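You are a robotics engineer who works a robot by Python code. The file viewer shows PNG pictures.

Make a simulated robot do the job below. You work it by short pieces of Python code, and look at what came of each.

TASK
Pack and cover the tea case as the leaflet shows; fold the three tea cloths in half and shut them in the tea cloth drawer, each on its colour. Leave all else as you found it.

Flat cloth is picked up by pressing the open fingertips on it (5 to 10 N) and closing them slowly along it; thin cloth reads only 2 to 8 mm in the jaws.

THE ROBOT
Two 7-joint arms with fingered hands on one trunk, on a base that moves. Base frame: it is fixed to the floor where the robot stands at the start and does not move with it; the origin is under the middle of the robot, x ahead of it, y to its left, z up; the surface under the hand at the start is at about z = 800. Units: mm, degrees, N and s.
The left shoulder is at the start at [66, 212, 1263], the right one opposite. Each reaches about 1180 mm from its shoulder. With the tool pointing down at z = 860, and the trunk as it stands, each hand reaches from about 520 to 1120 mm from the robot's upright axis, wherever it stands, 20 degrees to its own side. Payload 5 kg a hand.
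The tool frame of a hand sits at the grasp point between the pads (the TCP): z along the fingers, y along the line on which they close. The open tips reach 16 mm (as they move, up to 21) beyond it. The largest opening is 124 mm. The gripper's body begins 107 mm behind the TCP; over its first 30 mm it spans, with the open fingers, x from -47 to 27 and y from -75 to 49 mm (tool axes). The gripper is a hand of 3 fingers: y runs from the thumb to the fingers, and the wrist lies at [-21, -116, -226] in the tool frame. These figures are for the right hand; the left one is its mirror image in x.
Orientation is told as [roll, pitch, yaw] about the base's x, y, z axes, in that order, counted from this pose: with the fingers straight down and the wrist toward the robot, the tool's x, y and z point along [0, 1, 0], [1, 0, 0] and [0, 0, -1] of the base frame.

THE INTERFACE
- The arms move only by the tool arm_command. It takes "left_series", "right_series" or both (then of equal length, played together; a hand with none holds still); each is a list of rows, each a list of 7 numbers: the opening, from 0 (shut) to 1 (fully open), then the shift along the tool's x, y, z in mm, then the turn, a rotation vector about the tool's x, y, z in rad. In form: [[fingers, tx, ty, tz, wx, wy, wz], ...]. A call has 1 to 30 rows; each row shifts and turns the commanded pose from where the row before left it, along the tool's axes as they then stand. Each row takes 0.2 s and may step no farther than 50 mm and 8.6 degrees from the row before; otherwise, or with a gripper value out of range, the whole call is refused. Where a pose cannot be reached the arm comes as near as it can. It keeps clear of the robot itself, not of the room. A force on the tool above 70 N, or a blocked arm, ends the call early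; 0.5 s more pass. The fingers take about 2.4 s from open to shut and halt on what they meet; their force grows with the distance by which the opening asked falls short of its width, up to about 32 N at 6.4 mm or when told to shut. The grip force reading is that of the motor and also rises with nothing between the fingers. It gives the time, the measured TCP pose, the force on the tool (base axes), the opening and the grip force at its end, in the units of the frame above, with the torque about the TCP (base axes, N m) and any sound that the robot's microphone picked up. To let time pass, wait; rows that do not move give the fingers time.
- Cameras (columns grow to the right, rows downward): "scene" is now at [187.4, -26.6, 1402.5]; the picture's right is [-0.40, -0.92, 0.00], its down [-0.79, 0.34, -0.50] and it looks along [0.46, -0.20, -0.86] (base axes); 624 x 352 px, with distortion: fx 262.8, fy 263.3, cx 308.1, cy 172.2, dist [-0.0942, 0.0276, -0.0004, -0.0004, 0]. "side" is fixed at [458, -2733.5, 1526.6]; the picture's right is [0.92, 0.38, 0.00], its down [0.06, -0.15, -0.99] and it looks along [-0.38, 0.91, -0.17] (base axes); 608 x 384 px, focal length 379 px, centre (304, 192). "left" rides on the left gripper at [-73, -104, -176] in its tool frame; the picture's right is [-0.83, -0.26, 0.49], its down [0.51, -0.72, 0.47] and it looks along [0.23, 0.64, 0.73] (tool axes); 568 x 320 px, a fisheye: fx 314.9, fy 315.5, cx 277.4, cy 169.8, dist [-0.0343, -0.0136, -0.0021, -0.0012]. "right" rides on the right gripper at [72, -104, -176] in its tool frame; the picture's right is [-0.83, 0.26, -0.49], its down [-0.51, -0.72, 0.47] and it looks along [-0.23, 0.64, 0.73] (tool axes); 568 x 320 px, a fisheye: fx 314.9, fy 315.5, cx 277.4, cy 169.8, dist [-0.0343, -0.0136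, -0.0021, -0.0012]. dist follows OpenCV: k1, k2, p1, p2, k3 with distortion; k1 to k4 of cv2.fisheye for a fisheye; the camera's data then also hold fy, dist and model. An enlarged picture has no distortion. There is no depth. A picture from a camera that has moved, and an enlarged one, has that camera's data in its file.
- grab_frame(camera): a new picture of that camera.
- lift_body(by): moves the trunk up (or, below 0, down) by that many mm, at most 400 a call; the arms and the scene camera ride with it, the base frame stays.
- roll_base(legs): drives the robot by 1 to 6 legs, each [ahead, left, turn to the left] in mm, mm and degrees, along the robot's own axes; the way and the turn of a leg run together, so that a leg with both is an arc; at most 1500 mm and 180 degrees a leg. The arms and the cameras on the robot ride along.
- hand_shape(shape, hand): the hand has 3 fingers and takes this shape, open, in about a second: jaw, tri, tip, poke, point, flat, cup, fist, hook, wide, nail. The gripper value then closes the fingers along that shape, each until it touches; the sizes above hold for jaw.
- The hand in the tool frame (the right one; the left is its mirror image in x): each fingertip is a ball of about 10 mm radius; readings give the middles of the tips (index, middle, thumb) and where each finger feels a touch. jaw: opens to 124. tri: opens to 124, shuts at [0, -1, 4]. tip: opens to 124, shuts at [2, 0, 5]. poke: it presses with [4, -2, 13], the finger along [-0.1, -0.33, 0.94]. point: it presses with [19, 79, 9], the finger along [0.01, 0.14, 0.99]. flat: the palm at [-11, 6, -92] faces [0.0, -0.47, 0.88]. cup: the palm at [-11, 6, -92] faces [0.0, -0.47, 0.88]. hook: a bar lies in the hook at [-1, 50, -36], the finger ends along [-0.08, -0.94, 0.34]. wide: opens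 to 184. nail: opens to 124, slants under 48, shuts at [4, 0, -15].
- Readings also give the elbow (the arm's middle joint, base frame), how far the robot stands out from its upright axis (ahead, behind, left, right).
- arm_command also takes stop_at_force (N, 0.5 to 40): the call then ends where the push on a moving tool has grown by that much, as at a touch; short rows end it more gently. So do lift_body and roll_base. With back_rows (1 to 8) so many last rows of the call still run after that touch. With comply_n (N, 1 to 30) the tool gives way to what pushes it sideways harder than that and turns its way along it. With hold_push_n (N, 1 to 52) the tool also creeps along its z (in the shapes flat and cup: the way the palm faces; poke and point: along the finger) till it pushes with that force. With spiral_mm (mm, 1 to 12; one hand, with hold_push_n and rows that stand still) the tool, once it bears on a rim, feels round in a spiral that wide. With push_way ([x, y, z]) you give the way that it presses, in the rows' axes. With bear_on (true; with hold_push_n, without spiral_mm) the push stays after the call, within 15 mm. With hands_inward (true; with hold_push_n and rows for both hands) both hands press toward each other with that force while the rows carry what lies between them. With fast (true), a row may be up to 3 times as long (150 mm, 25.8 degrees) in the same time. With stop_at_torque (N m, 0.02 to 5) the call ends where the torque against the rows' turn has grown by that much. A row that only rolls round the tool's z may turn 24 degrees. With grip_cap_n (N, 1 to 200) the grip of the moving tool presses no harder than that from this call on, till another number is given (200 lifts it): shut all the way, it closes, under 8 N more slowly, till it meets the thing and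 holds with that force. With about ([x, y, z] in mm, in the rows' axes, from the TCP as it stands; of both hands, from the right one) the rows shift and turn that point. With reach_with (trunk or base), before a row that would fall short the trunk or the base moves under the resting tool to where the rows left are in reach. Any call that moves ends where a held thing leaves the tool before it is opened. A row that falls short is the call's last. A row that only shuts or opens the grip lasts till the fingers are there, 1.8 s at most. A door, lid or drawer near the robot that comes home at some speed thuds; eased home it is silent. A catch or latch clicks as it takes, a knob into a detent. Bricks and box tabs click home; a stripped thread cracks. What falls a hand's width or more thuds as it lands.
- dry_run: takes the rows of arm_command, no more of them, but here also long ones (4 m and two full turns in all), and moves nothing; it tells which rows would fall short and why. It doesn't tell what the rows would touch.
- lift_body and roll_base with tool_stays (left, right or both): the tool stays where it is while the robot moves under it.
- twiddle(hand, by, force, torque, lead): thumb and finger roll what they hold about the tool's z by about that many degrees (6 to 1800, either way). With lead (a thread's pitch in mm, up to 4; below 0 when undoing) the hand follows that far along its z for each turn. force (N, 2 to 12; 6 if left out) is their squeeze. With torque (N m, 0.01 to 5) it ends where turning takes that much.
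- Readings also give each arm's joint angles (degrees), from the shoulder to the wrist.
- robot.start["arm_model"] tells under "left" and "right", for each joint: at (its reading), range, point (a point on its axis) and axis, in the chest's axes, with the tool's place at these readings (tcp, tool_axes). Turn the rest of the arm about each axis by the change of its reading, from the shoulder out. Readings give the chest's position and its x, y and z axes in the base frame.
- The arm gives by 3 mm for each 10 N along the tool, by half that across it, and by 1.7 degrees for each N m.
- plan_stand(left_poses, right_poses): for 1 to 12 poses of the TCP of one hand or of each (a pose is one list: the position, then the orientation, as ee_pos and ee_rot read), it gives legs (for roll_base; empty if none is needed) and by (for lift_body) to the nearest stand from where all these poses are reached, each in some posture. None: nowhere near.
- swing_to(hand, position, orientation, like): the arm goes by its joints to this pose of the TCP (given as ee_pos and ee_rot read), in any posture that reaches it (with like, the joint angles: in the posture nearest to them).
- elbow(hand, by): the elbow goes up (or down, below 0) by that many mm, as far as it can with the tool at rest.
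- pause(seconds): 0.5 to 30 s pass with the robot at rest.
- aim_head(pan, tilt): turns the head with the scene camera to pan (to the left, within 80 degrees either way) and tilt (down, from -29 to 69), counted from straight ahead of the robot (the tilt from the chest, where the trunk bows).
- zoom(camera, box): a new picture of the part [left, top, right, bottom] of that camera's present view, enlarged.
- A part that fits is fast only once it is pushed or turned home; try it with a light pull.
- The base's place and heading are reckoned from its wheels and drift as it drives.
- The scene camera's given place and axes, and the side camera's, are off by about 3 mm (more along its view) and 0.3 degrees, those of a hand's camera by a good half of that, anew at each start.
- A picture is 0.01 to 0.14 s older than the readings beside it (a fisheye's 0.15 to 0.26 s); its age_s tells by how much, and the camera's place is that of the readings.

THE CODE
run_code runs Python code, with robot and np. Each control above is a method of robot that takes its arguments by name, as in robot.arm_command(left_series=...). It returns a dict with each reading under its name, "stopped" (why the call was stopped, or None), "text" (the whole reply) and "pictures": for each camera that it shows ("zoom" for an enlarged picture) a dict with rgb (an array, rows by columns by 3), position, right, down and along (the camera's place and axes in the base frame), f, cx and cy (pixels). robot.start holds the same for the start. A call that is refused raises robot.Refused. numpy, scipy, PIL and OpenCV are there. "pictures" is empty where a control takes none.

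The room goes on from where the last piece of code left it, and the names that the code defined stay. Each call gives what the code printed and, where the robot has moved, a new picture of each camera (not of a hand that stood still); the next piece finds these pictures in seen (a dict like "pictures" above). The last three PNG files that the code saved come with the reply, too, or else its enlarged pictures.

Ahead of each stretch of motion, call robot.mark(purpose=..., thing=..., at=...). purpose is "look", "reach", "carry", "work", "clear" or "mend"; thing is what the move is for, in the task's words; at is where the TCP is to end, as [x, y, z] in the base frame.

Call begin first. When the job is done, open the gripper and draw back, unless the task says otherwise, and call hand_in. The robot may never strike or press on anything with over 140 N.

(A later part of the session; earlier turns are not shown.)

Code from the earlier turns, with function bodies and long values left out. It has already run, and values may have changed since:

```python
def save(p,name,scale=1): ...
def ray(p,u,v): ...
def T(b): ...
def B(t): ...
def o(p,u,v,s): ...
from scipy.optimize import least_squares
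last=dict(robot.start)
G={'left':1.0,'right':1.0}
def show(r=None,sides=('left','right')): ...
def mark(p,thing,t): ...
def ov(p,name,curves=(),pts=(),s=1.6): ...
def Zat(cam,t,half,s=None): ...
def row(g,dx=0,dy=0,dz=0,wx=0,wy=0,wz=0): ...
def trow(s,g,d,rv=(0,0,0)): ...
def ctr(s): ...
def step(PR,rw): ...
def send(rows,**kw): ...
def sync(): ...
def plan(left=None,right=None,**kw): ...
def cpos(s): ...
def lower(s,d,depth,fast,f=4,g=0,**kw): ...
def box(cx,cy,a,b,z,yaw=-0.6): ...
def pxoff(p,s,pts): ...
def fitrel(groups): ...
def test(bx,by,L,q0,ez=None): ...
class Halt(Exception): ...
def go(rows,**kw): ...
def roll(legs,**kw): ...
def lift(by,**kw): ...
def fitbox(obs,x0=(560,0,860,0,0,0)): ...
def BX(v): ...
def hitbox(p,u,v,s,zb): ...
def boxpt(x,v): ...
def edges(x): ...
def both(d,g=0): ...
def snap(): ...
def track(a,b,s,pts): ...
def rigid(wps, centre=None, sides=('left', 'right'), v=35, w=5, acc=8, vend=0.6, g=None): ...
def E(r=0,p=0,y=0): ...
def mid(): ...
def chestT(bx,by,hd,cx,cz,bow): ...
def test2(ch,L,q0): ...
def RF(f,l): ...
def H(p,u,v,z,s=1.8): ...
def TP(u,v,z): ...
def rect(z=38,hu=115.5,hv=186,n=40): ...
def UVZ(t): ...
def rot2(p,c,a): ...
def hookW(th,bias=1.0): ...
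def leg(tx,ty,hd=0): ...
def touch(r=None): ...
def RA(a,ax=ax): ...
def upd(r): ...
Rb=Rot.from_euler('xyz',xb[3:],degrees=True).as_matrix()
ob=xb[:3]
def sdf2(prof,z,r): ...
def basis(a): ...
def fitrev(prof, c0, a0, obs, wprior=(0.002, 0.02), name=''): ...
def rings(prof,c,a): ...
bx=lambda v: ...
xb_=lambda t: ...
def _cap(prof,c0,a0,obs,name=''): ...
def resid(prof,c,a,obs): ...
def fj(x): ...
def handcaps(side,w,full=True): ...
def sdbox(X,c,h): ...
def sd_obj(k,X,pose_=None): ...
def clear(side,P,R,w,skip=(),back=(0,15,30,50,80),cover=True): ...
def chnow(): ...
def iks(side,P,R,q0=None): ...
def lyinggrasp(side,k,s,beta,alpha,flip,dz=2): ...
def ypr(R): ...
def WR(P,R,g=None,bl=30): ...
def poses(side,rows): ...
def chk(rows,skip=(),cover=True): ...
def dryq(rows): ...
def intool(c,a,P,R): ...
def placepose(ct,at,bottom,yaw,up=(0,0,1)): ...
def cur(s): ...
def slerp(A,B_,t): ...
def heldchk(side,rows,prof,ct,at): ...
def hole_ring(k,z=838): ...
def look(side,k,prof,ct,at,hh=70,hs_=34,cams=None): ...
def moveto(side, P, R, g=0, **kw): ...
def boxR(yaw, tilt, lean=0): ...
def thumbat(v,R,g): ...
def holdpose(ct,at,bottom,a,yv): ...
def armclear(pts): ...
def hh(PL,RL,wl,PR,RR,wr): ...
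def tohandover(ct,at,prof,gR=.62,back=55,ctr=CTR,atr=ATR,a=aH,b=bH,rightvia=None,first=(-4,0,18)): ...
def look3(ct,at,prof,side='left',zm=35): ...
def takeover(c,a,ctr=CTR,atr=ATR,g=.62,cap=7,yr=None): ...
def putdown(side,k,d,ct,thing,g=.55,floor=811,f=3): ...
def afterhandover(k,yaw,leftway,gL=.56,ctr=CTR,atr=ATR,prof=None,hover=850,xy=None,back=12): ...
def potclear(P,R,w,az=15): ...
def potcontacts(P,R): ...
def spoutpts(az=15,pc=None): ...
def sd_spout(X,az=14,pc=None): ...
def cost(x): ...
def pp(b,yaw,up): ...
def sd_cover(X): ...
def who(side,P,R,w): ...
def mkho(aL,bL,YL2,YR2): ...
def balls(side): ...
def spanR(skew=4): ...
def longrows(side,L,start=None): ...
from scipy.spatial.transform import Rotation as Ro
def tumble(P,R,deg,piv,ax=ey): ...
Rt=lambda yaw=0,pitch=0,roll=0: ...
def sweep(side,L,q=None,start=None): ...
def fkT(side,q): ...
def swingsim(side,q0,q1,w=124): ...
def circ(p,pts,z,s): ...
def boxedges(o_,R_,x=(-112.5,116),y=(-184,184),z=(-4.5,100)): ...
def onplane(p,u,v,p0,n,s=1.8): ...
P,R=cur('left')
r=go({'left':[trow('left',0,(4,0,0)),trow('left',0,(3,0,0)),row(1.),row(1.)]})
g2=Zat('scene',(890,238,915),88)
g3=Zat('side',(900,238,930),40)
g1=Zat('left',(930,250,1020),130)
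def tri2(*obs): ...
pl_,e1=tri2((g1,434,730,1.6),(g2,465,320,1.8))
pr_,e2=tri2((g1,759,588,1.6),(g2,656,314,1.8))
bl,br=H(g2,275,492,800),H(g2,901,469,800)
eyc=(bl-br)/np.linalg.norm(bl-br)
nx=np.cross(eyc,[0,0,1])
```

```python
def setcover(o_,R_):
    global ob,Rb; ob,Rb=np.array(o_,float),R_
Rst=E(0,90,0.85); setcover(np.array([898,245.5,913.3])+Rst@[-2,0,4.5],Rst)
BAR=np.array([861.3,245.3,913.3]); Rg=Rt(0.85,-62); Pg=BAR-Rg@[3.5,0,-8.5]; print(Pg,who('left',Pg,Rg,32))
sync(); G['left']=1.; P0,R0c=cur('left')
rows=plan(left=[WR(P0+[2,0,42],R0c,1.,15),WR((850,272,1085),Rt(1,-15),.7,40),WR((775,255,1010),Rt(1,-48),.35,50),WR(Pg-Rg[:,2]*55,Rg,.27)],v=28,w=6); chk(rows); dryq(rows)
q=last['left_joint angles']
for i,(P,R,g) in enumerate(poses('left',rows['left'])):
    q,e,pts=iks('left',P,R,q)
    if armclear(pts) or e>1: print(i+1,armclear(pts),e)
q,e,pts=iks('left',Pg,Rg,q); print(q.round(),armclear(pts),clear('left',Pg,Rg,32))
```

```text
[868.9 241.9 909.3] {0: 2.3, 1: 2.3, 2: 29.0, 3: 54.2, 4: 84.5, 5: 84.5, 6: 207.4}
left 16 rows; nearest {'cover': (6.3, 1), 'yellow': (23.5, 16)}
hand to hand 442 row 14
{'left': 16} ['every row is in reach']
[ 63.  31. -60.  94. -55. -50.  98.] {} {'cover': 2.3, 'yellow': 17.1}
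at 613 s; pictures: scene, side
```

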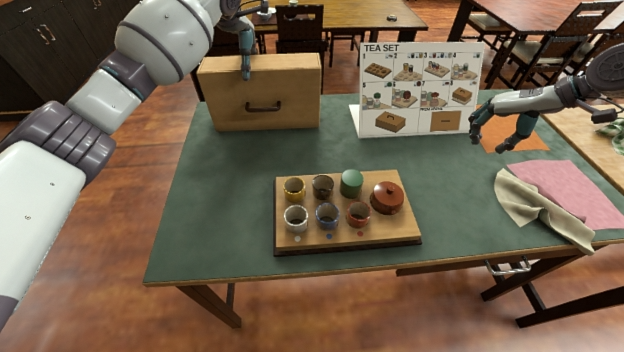

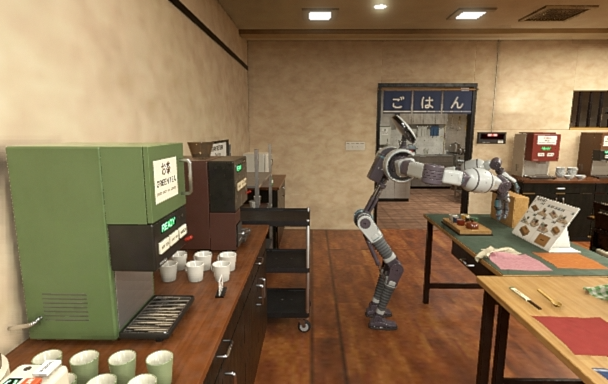

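```python
Rg=Rt(0.85,-59); Pg=BAR-Rg@[3.5,1,-8]; print(Pg,who('left',Pg,Rg,31))
rows=plan(left=[WR(P0+[2,0,42],R0c,1.,15),WR((850,272,1085),Rt(1,-15),.7,40),WR((780,255,1010),Rt(1,-47),.35,50),WR(Pg-Rg[:,2]*45,Rg,.27)],v=28,w=6); chk(rows); dryq(rows)
mark('reach','tea case cover',Pg)
try:
    r=go(rows); show(r,('left',)); print(last['left_fingertips'])
except Halt as e: print('HALT',e)
def barpts(c,e,L=50): 
    e1,e2,_=basis(e); return np.array([B(c+e*s) for s in np.linspace(-L,L,21)])
g1=Zat('left',BAR,110); ov(g1,'g1.png',[barpts(BAR,Rb[:,1])])
g2=Zat('scene',BAR,55); ov(g2,'g2.png',[barpts(BAR,Rb[:,1]),balls('left')],s=1.8)
g3=Zat('side',BAR-[20,0,0],22); save(g3,'g3.png',1.8)
```

```text
[867.7 241.9 908.3] {0: 2.7, 1: 2.7, 2: 31.2, 3: 56.1, 4: 81.6, 5: 81.6, 6: 208.8}
left 16 rows; nearest {'cover': (6.3, 1)}
hand to hand 441 row 14
{'left': 16} ['every row is in reach']
   t: 619.3
   left joints allow a turn about the tool's z of: [120.0, -180.0]
left T [831.  242.7 931.1] [ -0.  -58.5   0.9] w 32.0 grip 0.1 F [ 1.1 -0.3 -0.4] Tq [ 0.  1. -2.] elb [291. 601. 948.] q [ 63.  34. -61. 103. -46. -54.  90.]
[[-8.2, 23.9, 3.7], [15.2, 24.9, 4.6], [0.4, -23.9, 3.3]]
at 619 s; pictures: scene, left, side, g1.png, g2.png, g3.png
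```

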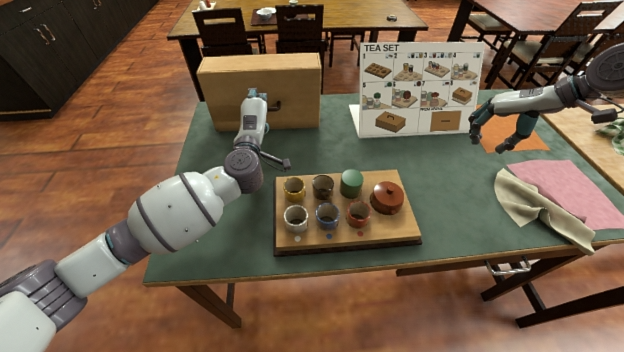

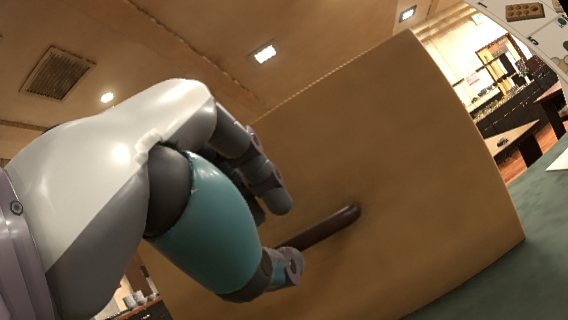

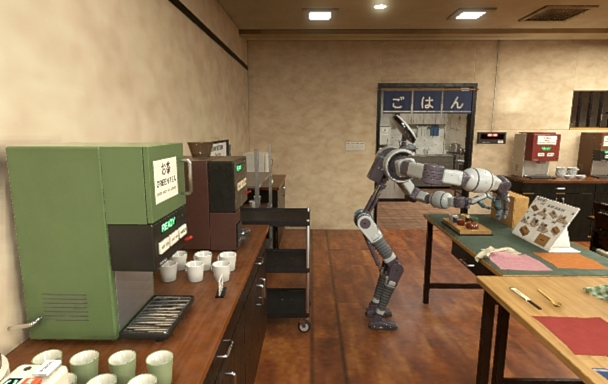

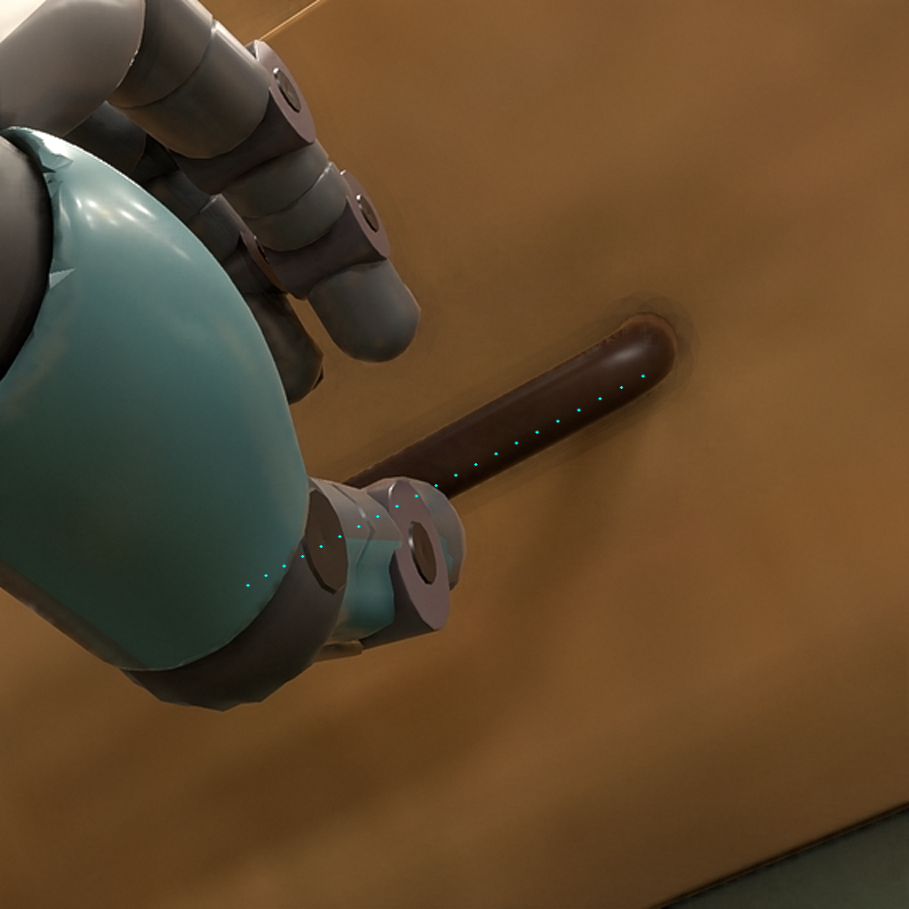

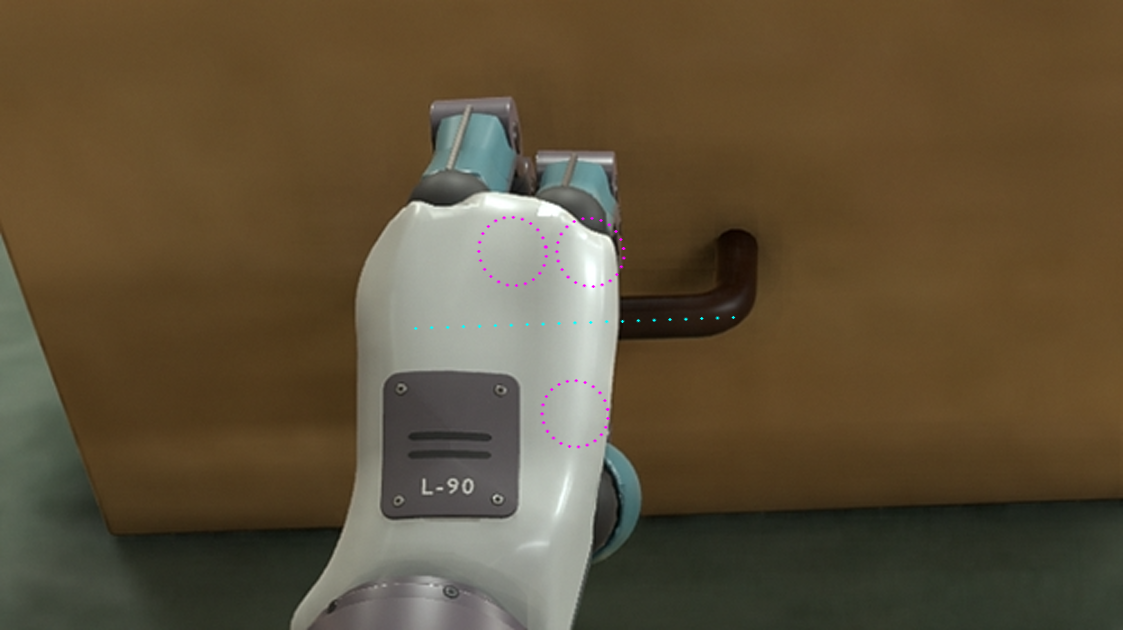

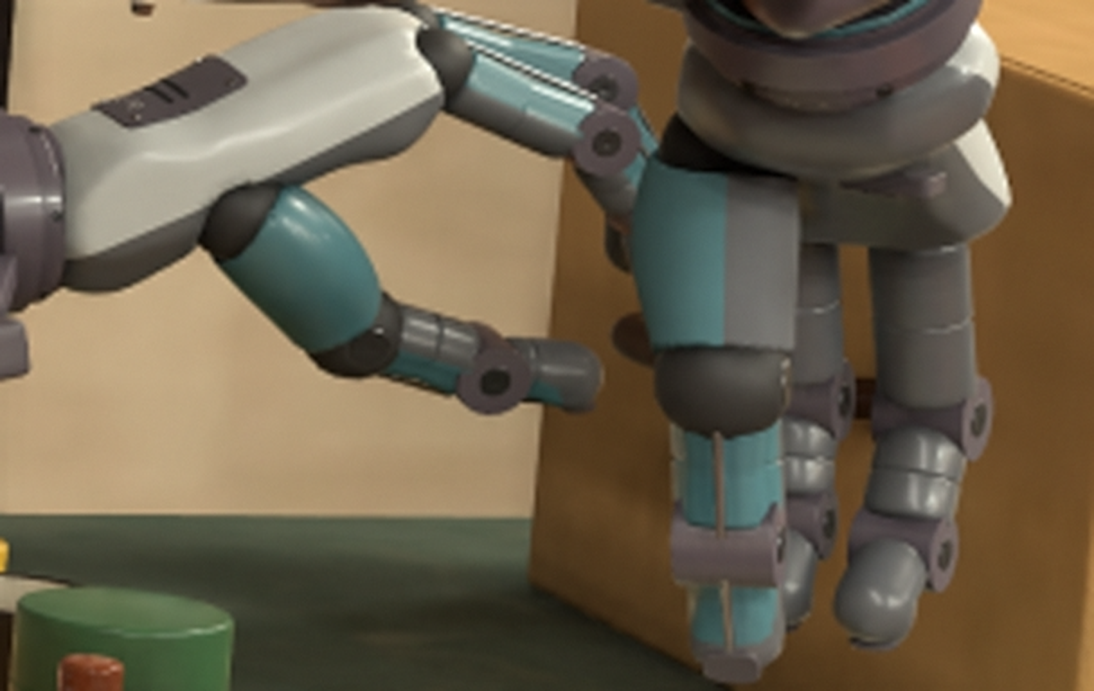

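```python
BAR=np.array([861.5,245.5,916.5]); Pg=BAR-Rg@[3.5,1,-8]
sync(); G['left']=.27
rows=plan(left=[WR(Pg-Rg[:,2]*28,Rg,.27,6),WR(Pg,Rg,.27)],v=10,acc=4); dryq(rows)
r=send(rows,stop_at_force=2); show(r,('left',)); touch(); P,R=cur('left'); print('to go',R.T@(Pg-P),'bar in tool',R.T@(BAR-P))
g1=Zat('left',BAR,100); ov(g1,'g1.png',[barpts(BAR,Rb[:,1])])
g3=Zat('side',BAR-[20,0,0],22); save(g3,'g3.png',1.8)
```

```text
{'left': 7} ['every row is in reach']
   t: 621.6
   left joints allow a turn about the tool's z of: [120.0, -180.0]
left T [866.8 243.  910.6] [ -0.1 -59.    1. ] w 34.6 grip 0.1 F [ 0.2  0.2 -1.1] Tq [-2.  1.  2.] elb [308. 577. 945.] q [ 64.  32. -61.  95. -49. -50.  94.]
left touch None
right touch None
to go [-1.   1.4  0.5] bar in tool [ 2.5  2.4 -7.5]
at 622 s; pictures: scene, left, side, g1.png, g3.png
```

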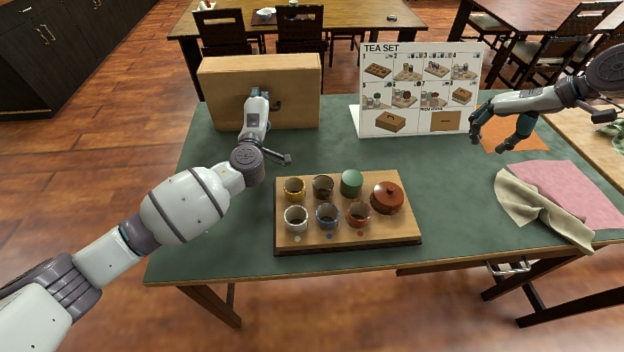

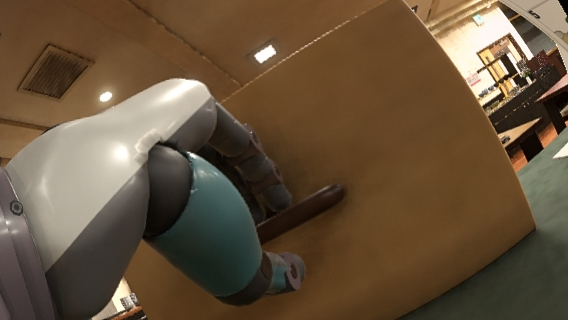

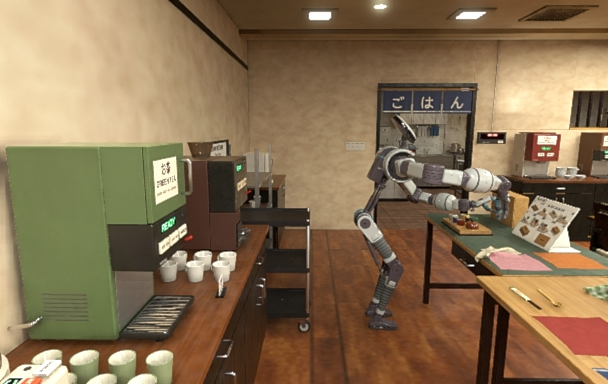

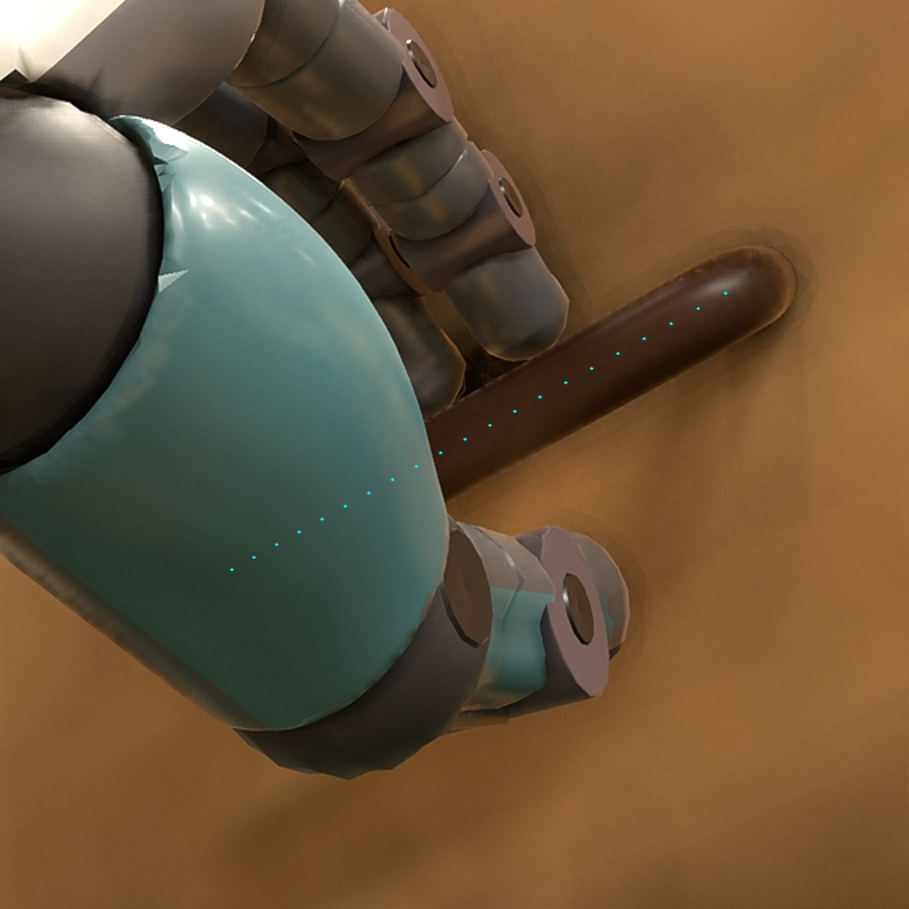

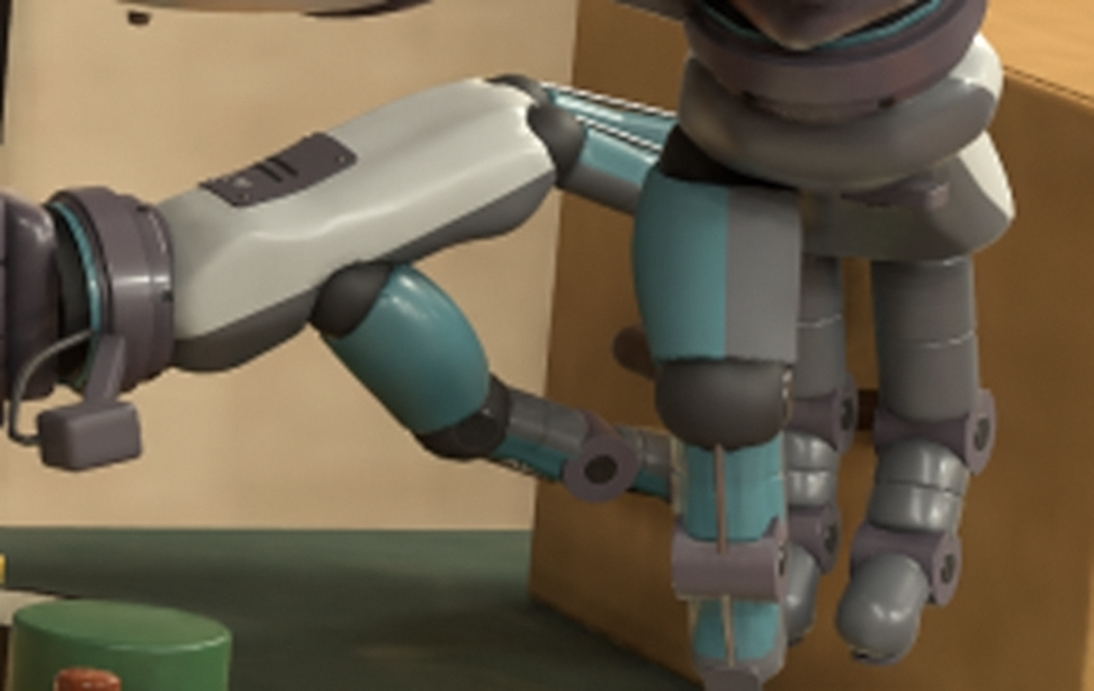

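```python
r=go({'left':[[0,0,0,1,0,0,0]]+[row(0)]*7},grip_cap_n=200); show(r,('left',)); touch(); print(last['left_fingertips'])
g1=Zat('left',BAR,100); ov(g1,'g1.png',[barpts(BAR,Rb[:,1])])
g2=Zat('scene',(890,238,915),88); ov(g2,'g2.png',[boxedges(ob,Rb)],s=1.8)
```

```text
t: 624.3
   left joints allow a turn about the tool's z of: [120.0, -180.0]
left T [868.6 242.1 911.6] [ -0.2 -59.    1. ] w 0.2 grip 32.0 F [0.6 0.1 0.8] Tq [-6. -4. -2.] elb [308. 578. 947.] q [ 64.  31. -61.  95. -49. -50.  94.]
left touch [[-10.0, 10.5, -14.1], None, [-2.5, -0.1, -3.4]]
right touch None
[[-8.1, 6.2, 3.7], [14.5, 2.0, 1.0], [0.4, -6.2, 0.5]]
at 624 s; pictures: scene, left, side, g1.png, g2.png
```

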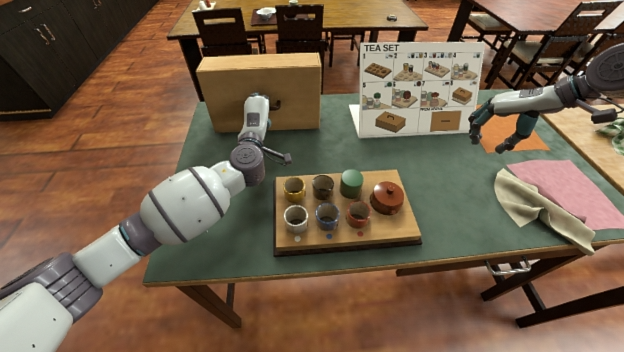

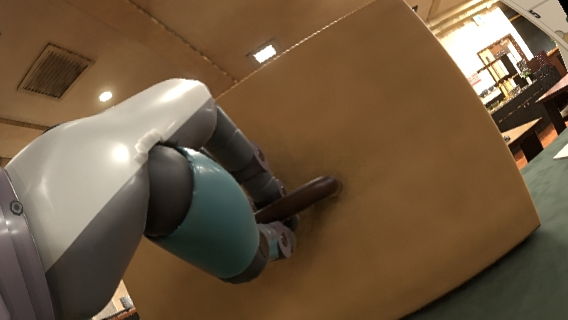

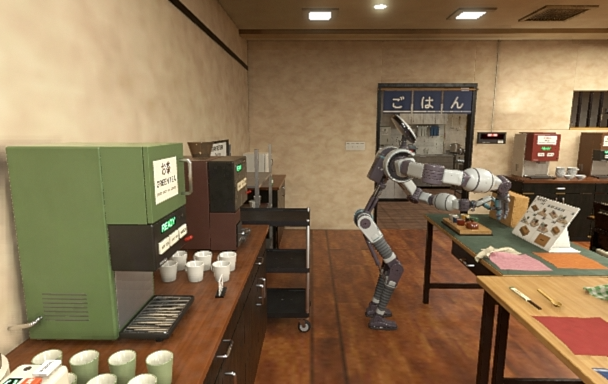

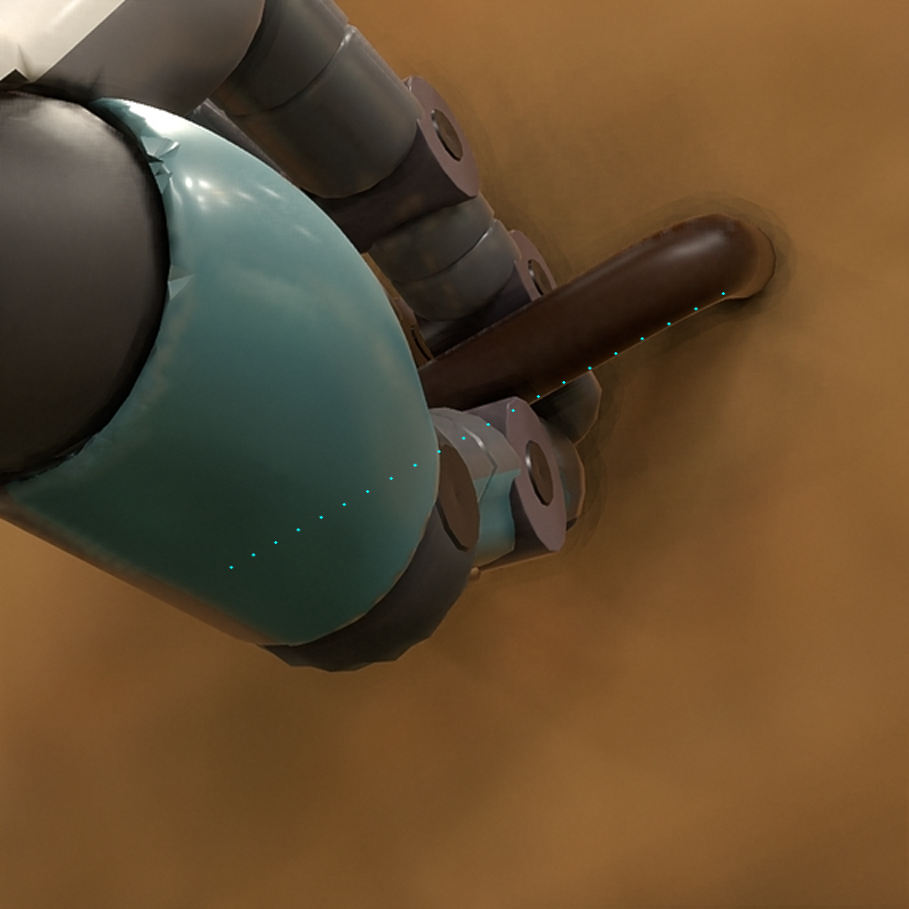

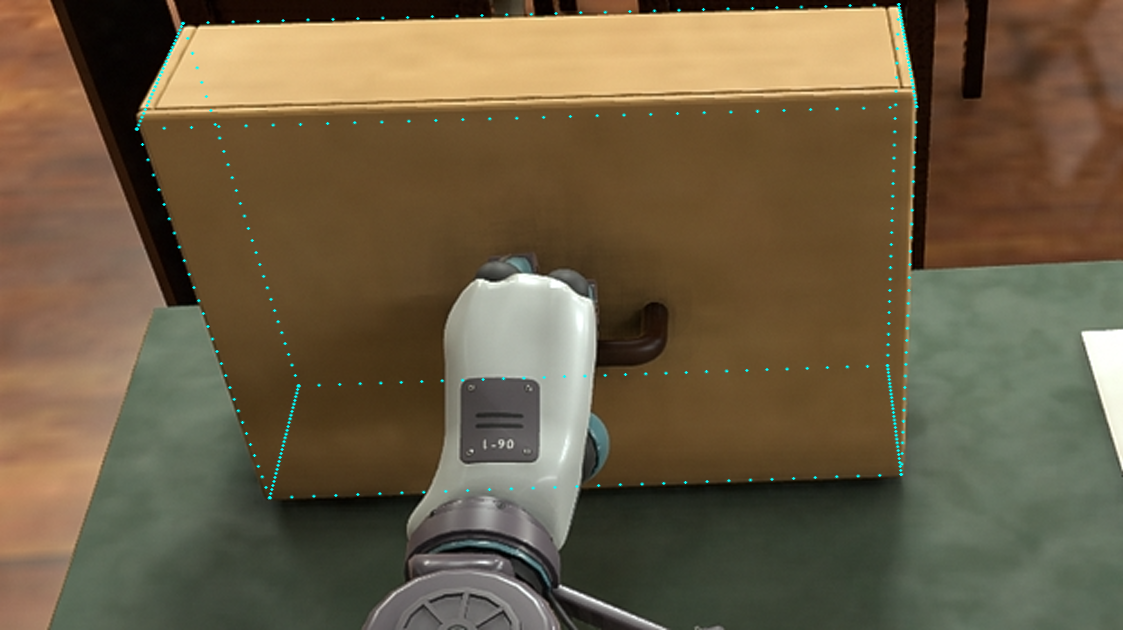

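```python
sync(); G['left']=0; P0,R0c=cur('left'); CB=np.array([3.5,3,-15.]); b0=P0+R0c@CB; print(b0)
ey=Rb[:,1]; th0=np.arctan2(116,-140); rad=np.hypot(116,140)
wps=[]
for d,x,z in [(10,852,None),(20,850,None),(30,848,None),(40,846,None),(50,844,None),(58,838,1020),(64,825,1075)]:
    zz=b0[2]+rad*(np.sin(th0-np.radians(d))-np.sin(th0))+1 if z is None else z
    R=Ro.from_rotvec(np.radians(d)*ey).as_matrix()@R0c; wps.append(WR(np.array([x,b0[1],zz])-R@CB,R,0,8)); 
rows=plan(left=wps,v=12,w=3.5,acc=4); dryq(rows)
mark('work','tea case cover',T(wps[-1][0]))
try:
    r=go(rows); show(r,('left',)); touch(); print(last['left_fingertips'])
except Halt as e: print('HALT',e)
P,R=cur('left')
g3=Zat('side',P-[0,0,80],45); save(g3,'g3.png',1.8)
g2=Zat('scene',P-[0,0,90],125); save(g2,'g2.png',1.8)
```

```text
[857.2 245.5 921.9]
{'left': 25} ['every row is in reach']
   t: 630.3
   left joints allow a turn about the tool's z of: [140.0, -140.0]
left T [ 819.7  240.9 1060.3] [0.2 4.6 0.9] w 0.2 grip 31.9 F [-0.5 -0.5 -5. ] Tq [1. 2. 1.] elb [ 444.  565. 1134.] q [ 95.  28. -57.  92.  46. -92.  47.]
left touch [[-8.0, 9.3, -15.8], None, None]
right touch None
[[-8.1, 6.2, 3.7], [14.5, 2.0, 1.0], [-0.2, -5.5, 1.2]]
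at 630 s; pictures: scene, left, side, g3.png, g2.png
```

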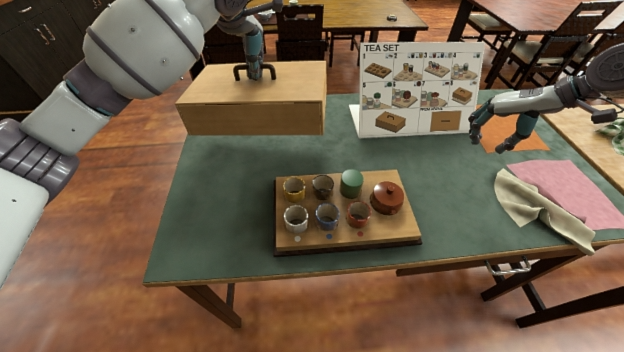

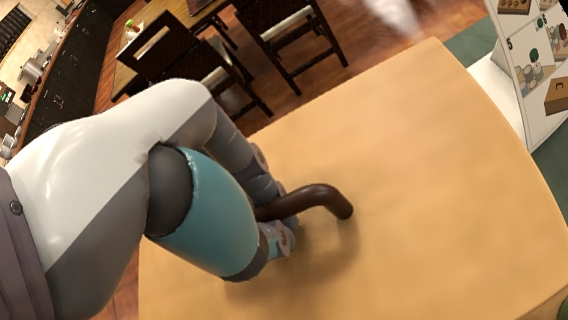

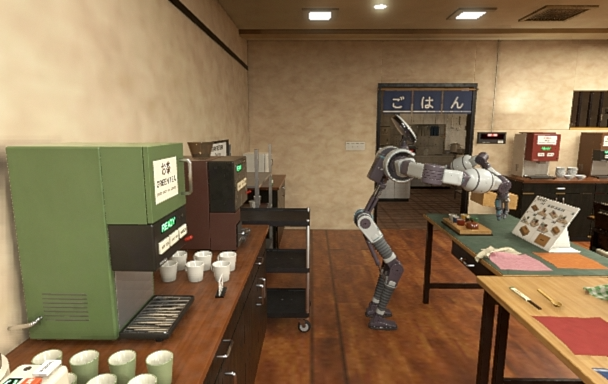

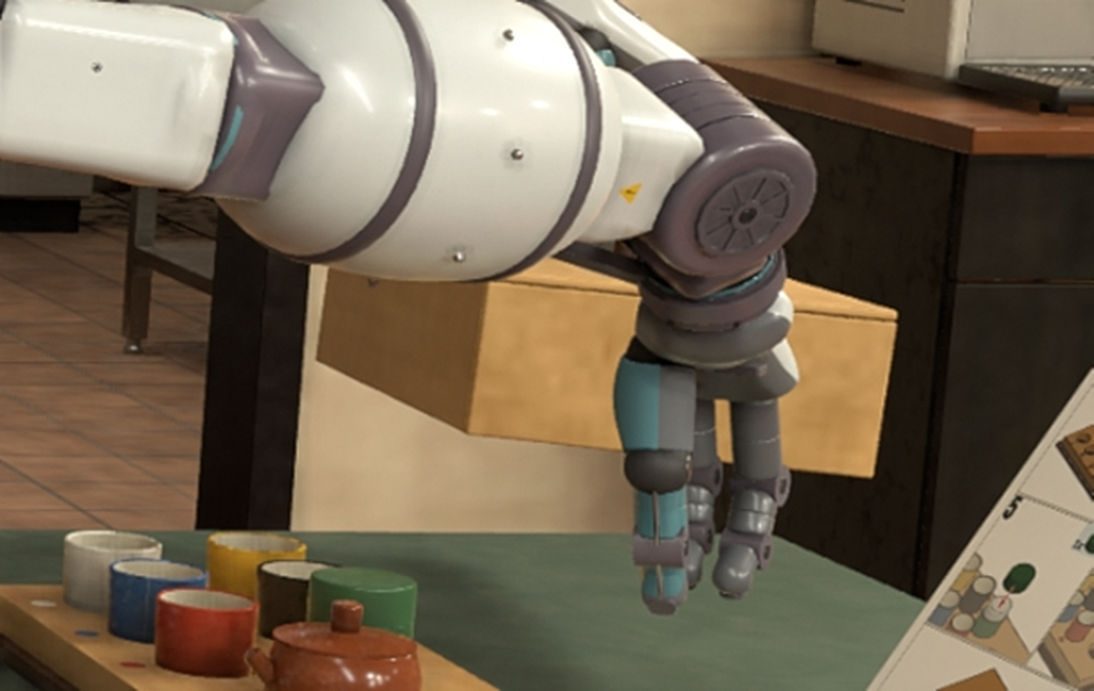

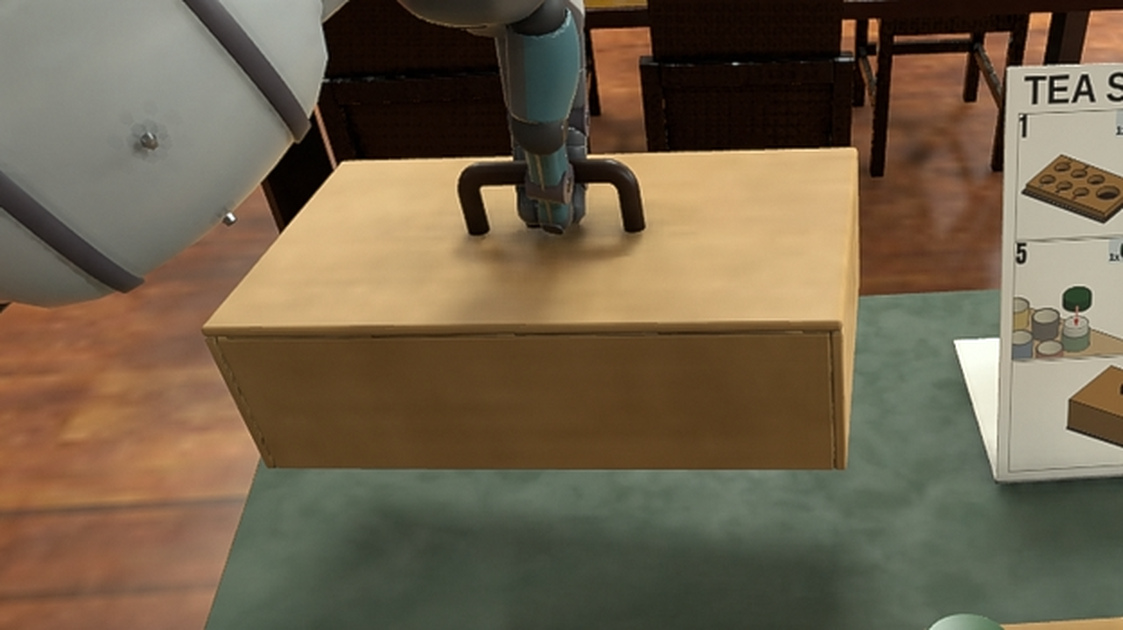

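```python
def fitcover(obs,x0,dims=(113,183,100),free=False,verbose=True):
    # obs: (pic,scale,[(sx,sy,top?,u,v)]); origin in the middle of the top; the side camera gets a free shift
    def f(x):
        R=E(*x[3:6]); d=x[8:11] if free else dims; e=[]
        for p,s,pts,off in obs:
            for sx,sy,t,u,v in pts:
                X=x[:3]+R@np.array([sx*d[0],sy*d[1],0 if t else -d[2]]); O,D=ray(*o(p,u,v,s)); O=T(O); D=T(D); D/=np.linalg.norm(D)
                if off: X=X+T(p['right'])*x[6]+T(p['down'])*x[7]
                e+=list(np.cross(X-O,D)*(0.7 if off else 1))
        return np.r_[e,.02*x[6:8],.05*(x[8:11]-dims)]
    s=least_squares(f,np.r_[x0,0,0,dims]); 
    if verbose: print('top',s.x[:3].round(1),'rpy',s.x[3:6].round(2).tolist(),'side off',s.x[6:8].round(1),'dims',s.x[8:].round(1),'max',abs(s.fun).max().round(1))
    return s.x[:3],E(*s.x[3:6]),s.x
oS=[(-1,1,1,203,329),(-1,-1,1,843,323),(1,1,1,342,161),(1,-1,1,857,148),(-1,1,0,266,466),(-1,-1,0,846,468)]
oD=[(-1,-1,1,488,282),(-1,-1,0,468,434),(1,-1,1,897,311),(1,-1,0,873,477),(-1,1,0,317,359)]
tc,Rc,_=fitcover([(g2,1.8,oS,0)],[822,245,1035,0,0,0])
tc,Rc,_=fitcover([(g2,1.8,oS,0),(g3,1.8,oD,1)],[822,245,1035,0,0,0])
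fitcover([(g2,1.8,oS,0),(g3,1.8,oD,1)],[822,245,1035,0,0,0],free=True)
print('in tool',R.T@(tc-P), 'bar in tool',R.T@(tc+Rc[:,2]*36.5-P))
gT=Zat('scene',(553,20,830),105); save(gT,'g1.png',1.8)
gR=Zat('right',(553,-160,830),110); save(gR,'g2.png',1.6)
```

```text
top [ 824.8  243.7 1041.4] rpy [-3.55, 4.37, -6.9] side off [0. 0.] dims [113. 183. 100.] max 1.3
top [ 823.6  243.7 1042.2] rpy [-3.7, 4.16, -7.5] side off [21.1  6.5] dims [113. 183. 100.] max 3.6
top [ 823.8  243.7 1041.2] rpy [-3.86, 4.09, -7.58] side off [20.9  7.9] dims [113.9 183.4  96.5] max 3.8
in tool [ 2.7  5.4 17.7] bar in tool [  4.8   5.4 -18.7]
at 630 s; pictures: g1.png, g2.png
```

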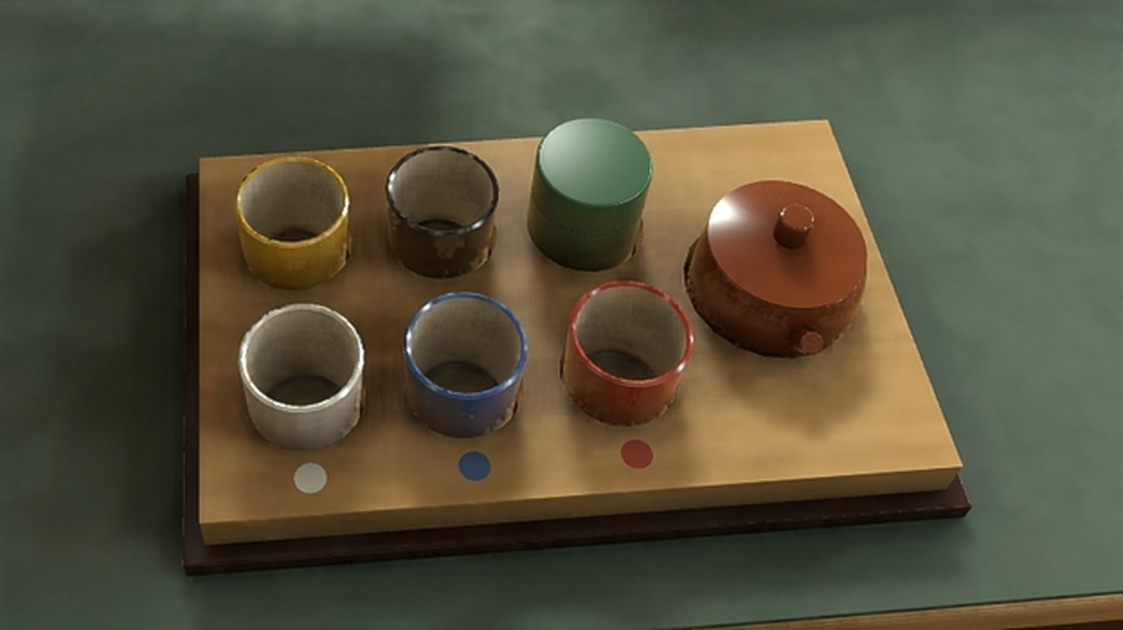

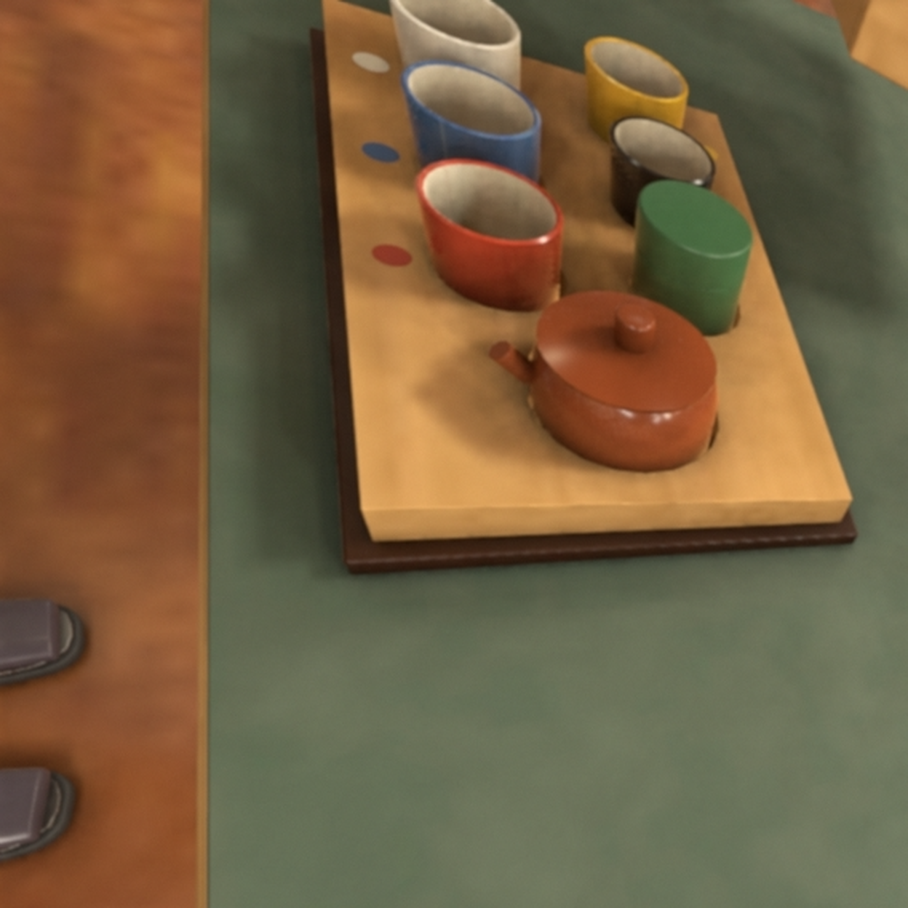

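```python
ins=np.array([H(gT,u,v,838) for u,v in [(200,158),(828,121),(200,524),(961,466)]]); print(ins,ins.mean(0))
e=(ins[0]-ins[1])+(ins[2]-ins[3]); ty=np.degrees(np.arctan2(-e[0],e[1])); print('yaw',ty,np.linalg.norm(e)/2,np.linalg.norm(ins[0]-ins[2]+ins[1]-ins[3])/2)
TC=ins.mean(0)[:2]
insR=np.array([H(gR,u,v,838,1.6) for u,v in [(361,511),(851,498),(717,113)]]); print('right cam',insR)
sync(); G['left']=0; P0,R0c=cur('left'); ct_=R0c.T@(tc-P0); Rrel=R0c.T@Rc
def coverhand(top,yaw): R=E(0,0,yaw)@Rrel.T; return np.array(top,float)-R@ct_,R
Ph,Rh=coverhand((*TC,1016),ty); print(Ph,ypr(Rh))
rows=plan(left=[WR(*coverhand((700,140,1050),ty-3),0,60),WR(*coverhand((*(TC+[15,12]),1042),ty),0,20),WR(Ph,Rh,0)],v=20,w=3,acc=3); chk(rows,cover=False); dryq(rows)
pts_,rs_,_=handcaps('right',36); Pr,Rr_=cur('right'); X=Pr+pts_@Rr_.T; print('cover to right hand',(sdbox(X,np.array([*TC,966]),np.array([118,188,50.]))-rs_).min())
```

```text
[[ 651.4  201.2  838. ]
 [ 663.5 -148.3  838. ]
 [ 440.9  193.5  838. ]
 [ 454.6 -155.3  838. ]] [552.6  22.8 838. ]
yaw 2.117800729223443 349.37649307486976 209.84227245124072
right cam [[ 458.2 -161.3  838. ]
 [ 667.5 -150.2  838. ]
 [ 653.3  199.4  838. ]]
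[ 548.    18.2 1033.5] [ 3. -0. 10.]
left 26 rows; nearest {}
hand to hand 254 row 26
{'left': 26} ['every row is in reach']
cover to right hand 126.00738855837528
at 630 s; pictures: scene, side
```

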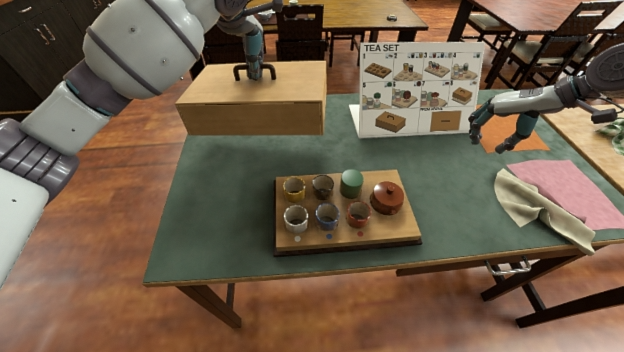

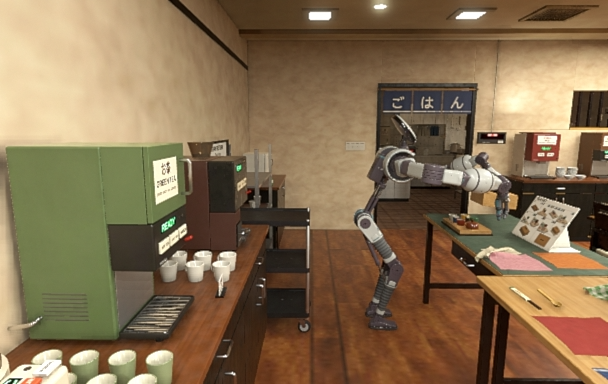

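```python
Ph,Rh=coverhand((*TC,964),ty)
rows=plan(left=[WR(*coverhand((700,140,1050),ty-3),0,60),WR(*coverhand((*(TC+[12,10]),1040),ty),0,15),WR(*coverhand((*TC,1015),ty),0,6),WR(Ph,Rh,0)],v=19,w=3,acc=3); dryq(rows)
mark('carry','tea case cover',Ph-[0,0,52])
n=len(rows['left']); zs=[P[2] for P,_,_ in poses('left',rows['left'])]; k=next(i for i in range(n) if zs[i]<1035 and i>10); print(n,k)
try:
    r=go({'left':rows['left'][:k]}); 
    r=go({'left':rows['left'][k:]},stop_at_force=4); show(r,('left',)); touch()
except Halt as e: print('HALT',e)
g3=Zat('side',(553,0,890),36); save(g3,'g3.png',1.8)
g2=Zat('scene',(530,20,890),140); save(g2,'g2.png',1.8)
g1=Zat('right',(553,-160,870),130); save(g1,'g1.png',1.6)
```

```text
{'left': 29} ['every row is in reach']
29 22
   t: 637.8
   left joints allow a turn about the tool's z of: [270.0, -60.0]
left T [548.4  18.3 982.2] [ 3.2  0.2 10.5] w 0.2 grip 31.7 F [ 0.5 -0.3 -4.8] Tq [-4.  6. -4.] elb [ 504.  436. 1274.] q [ 117.   13.  -99.  120.   55. -100.  113.]
left touch [[-8.0, 8.7, -16.6], None, None]
right touch None
at 638 s; pictures: scene, left, side, g3.png, g2.png, g1.png
```

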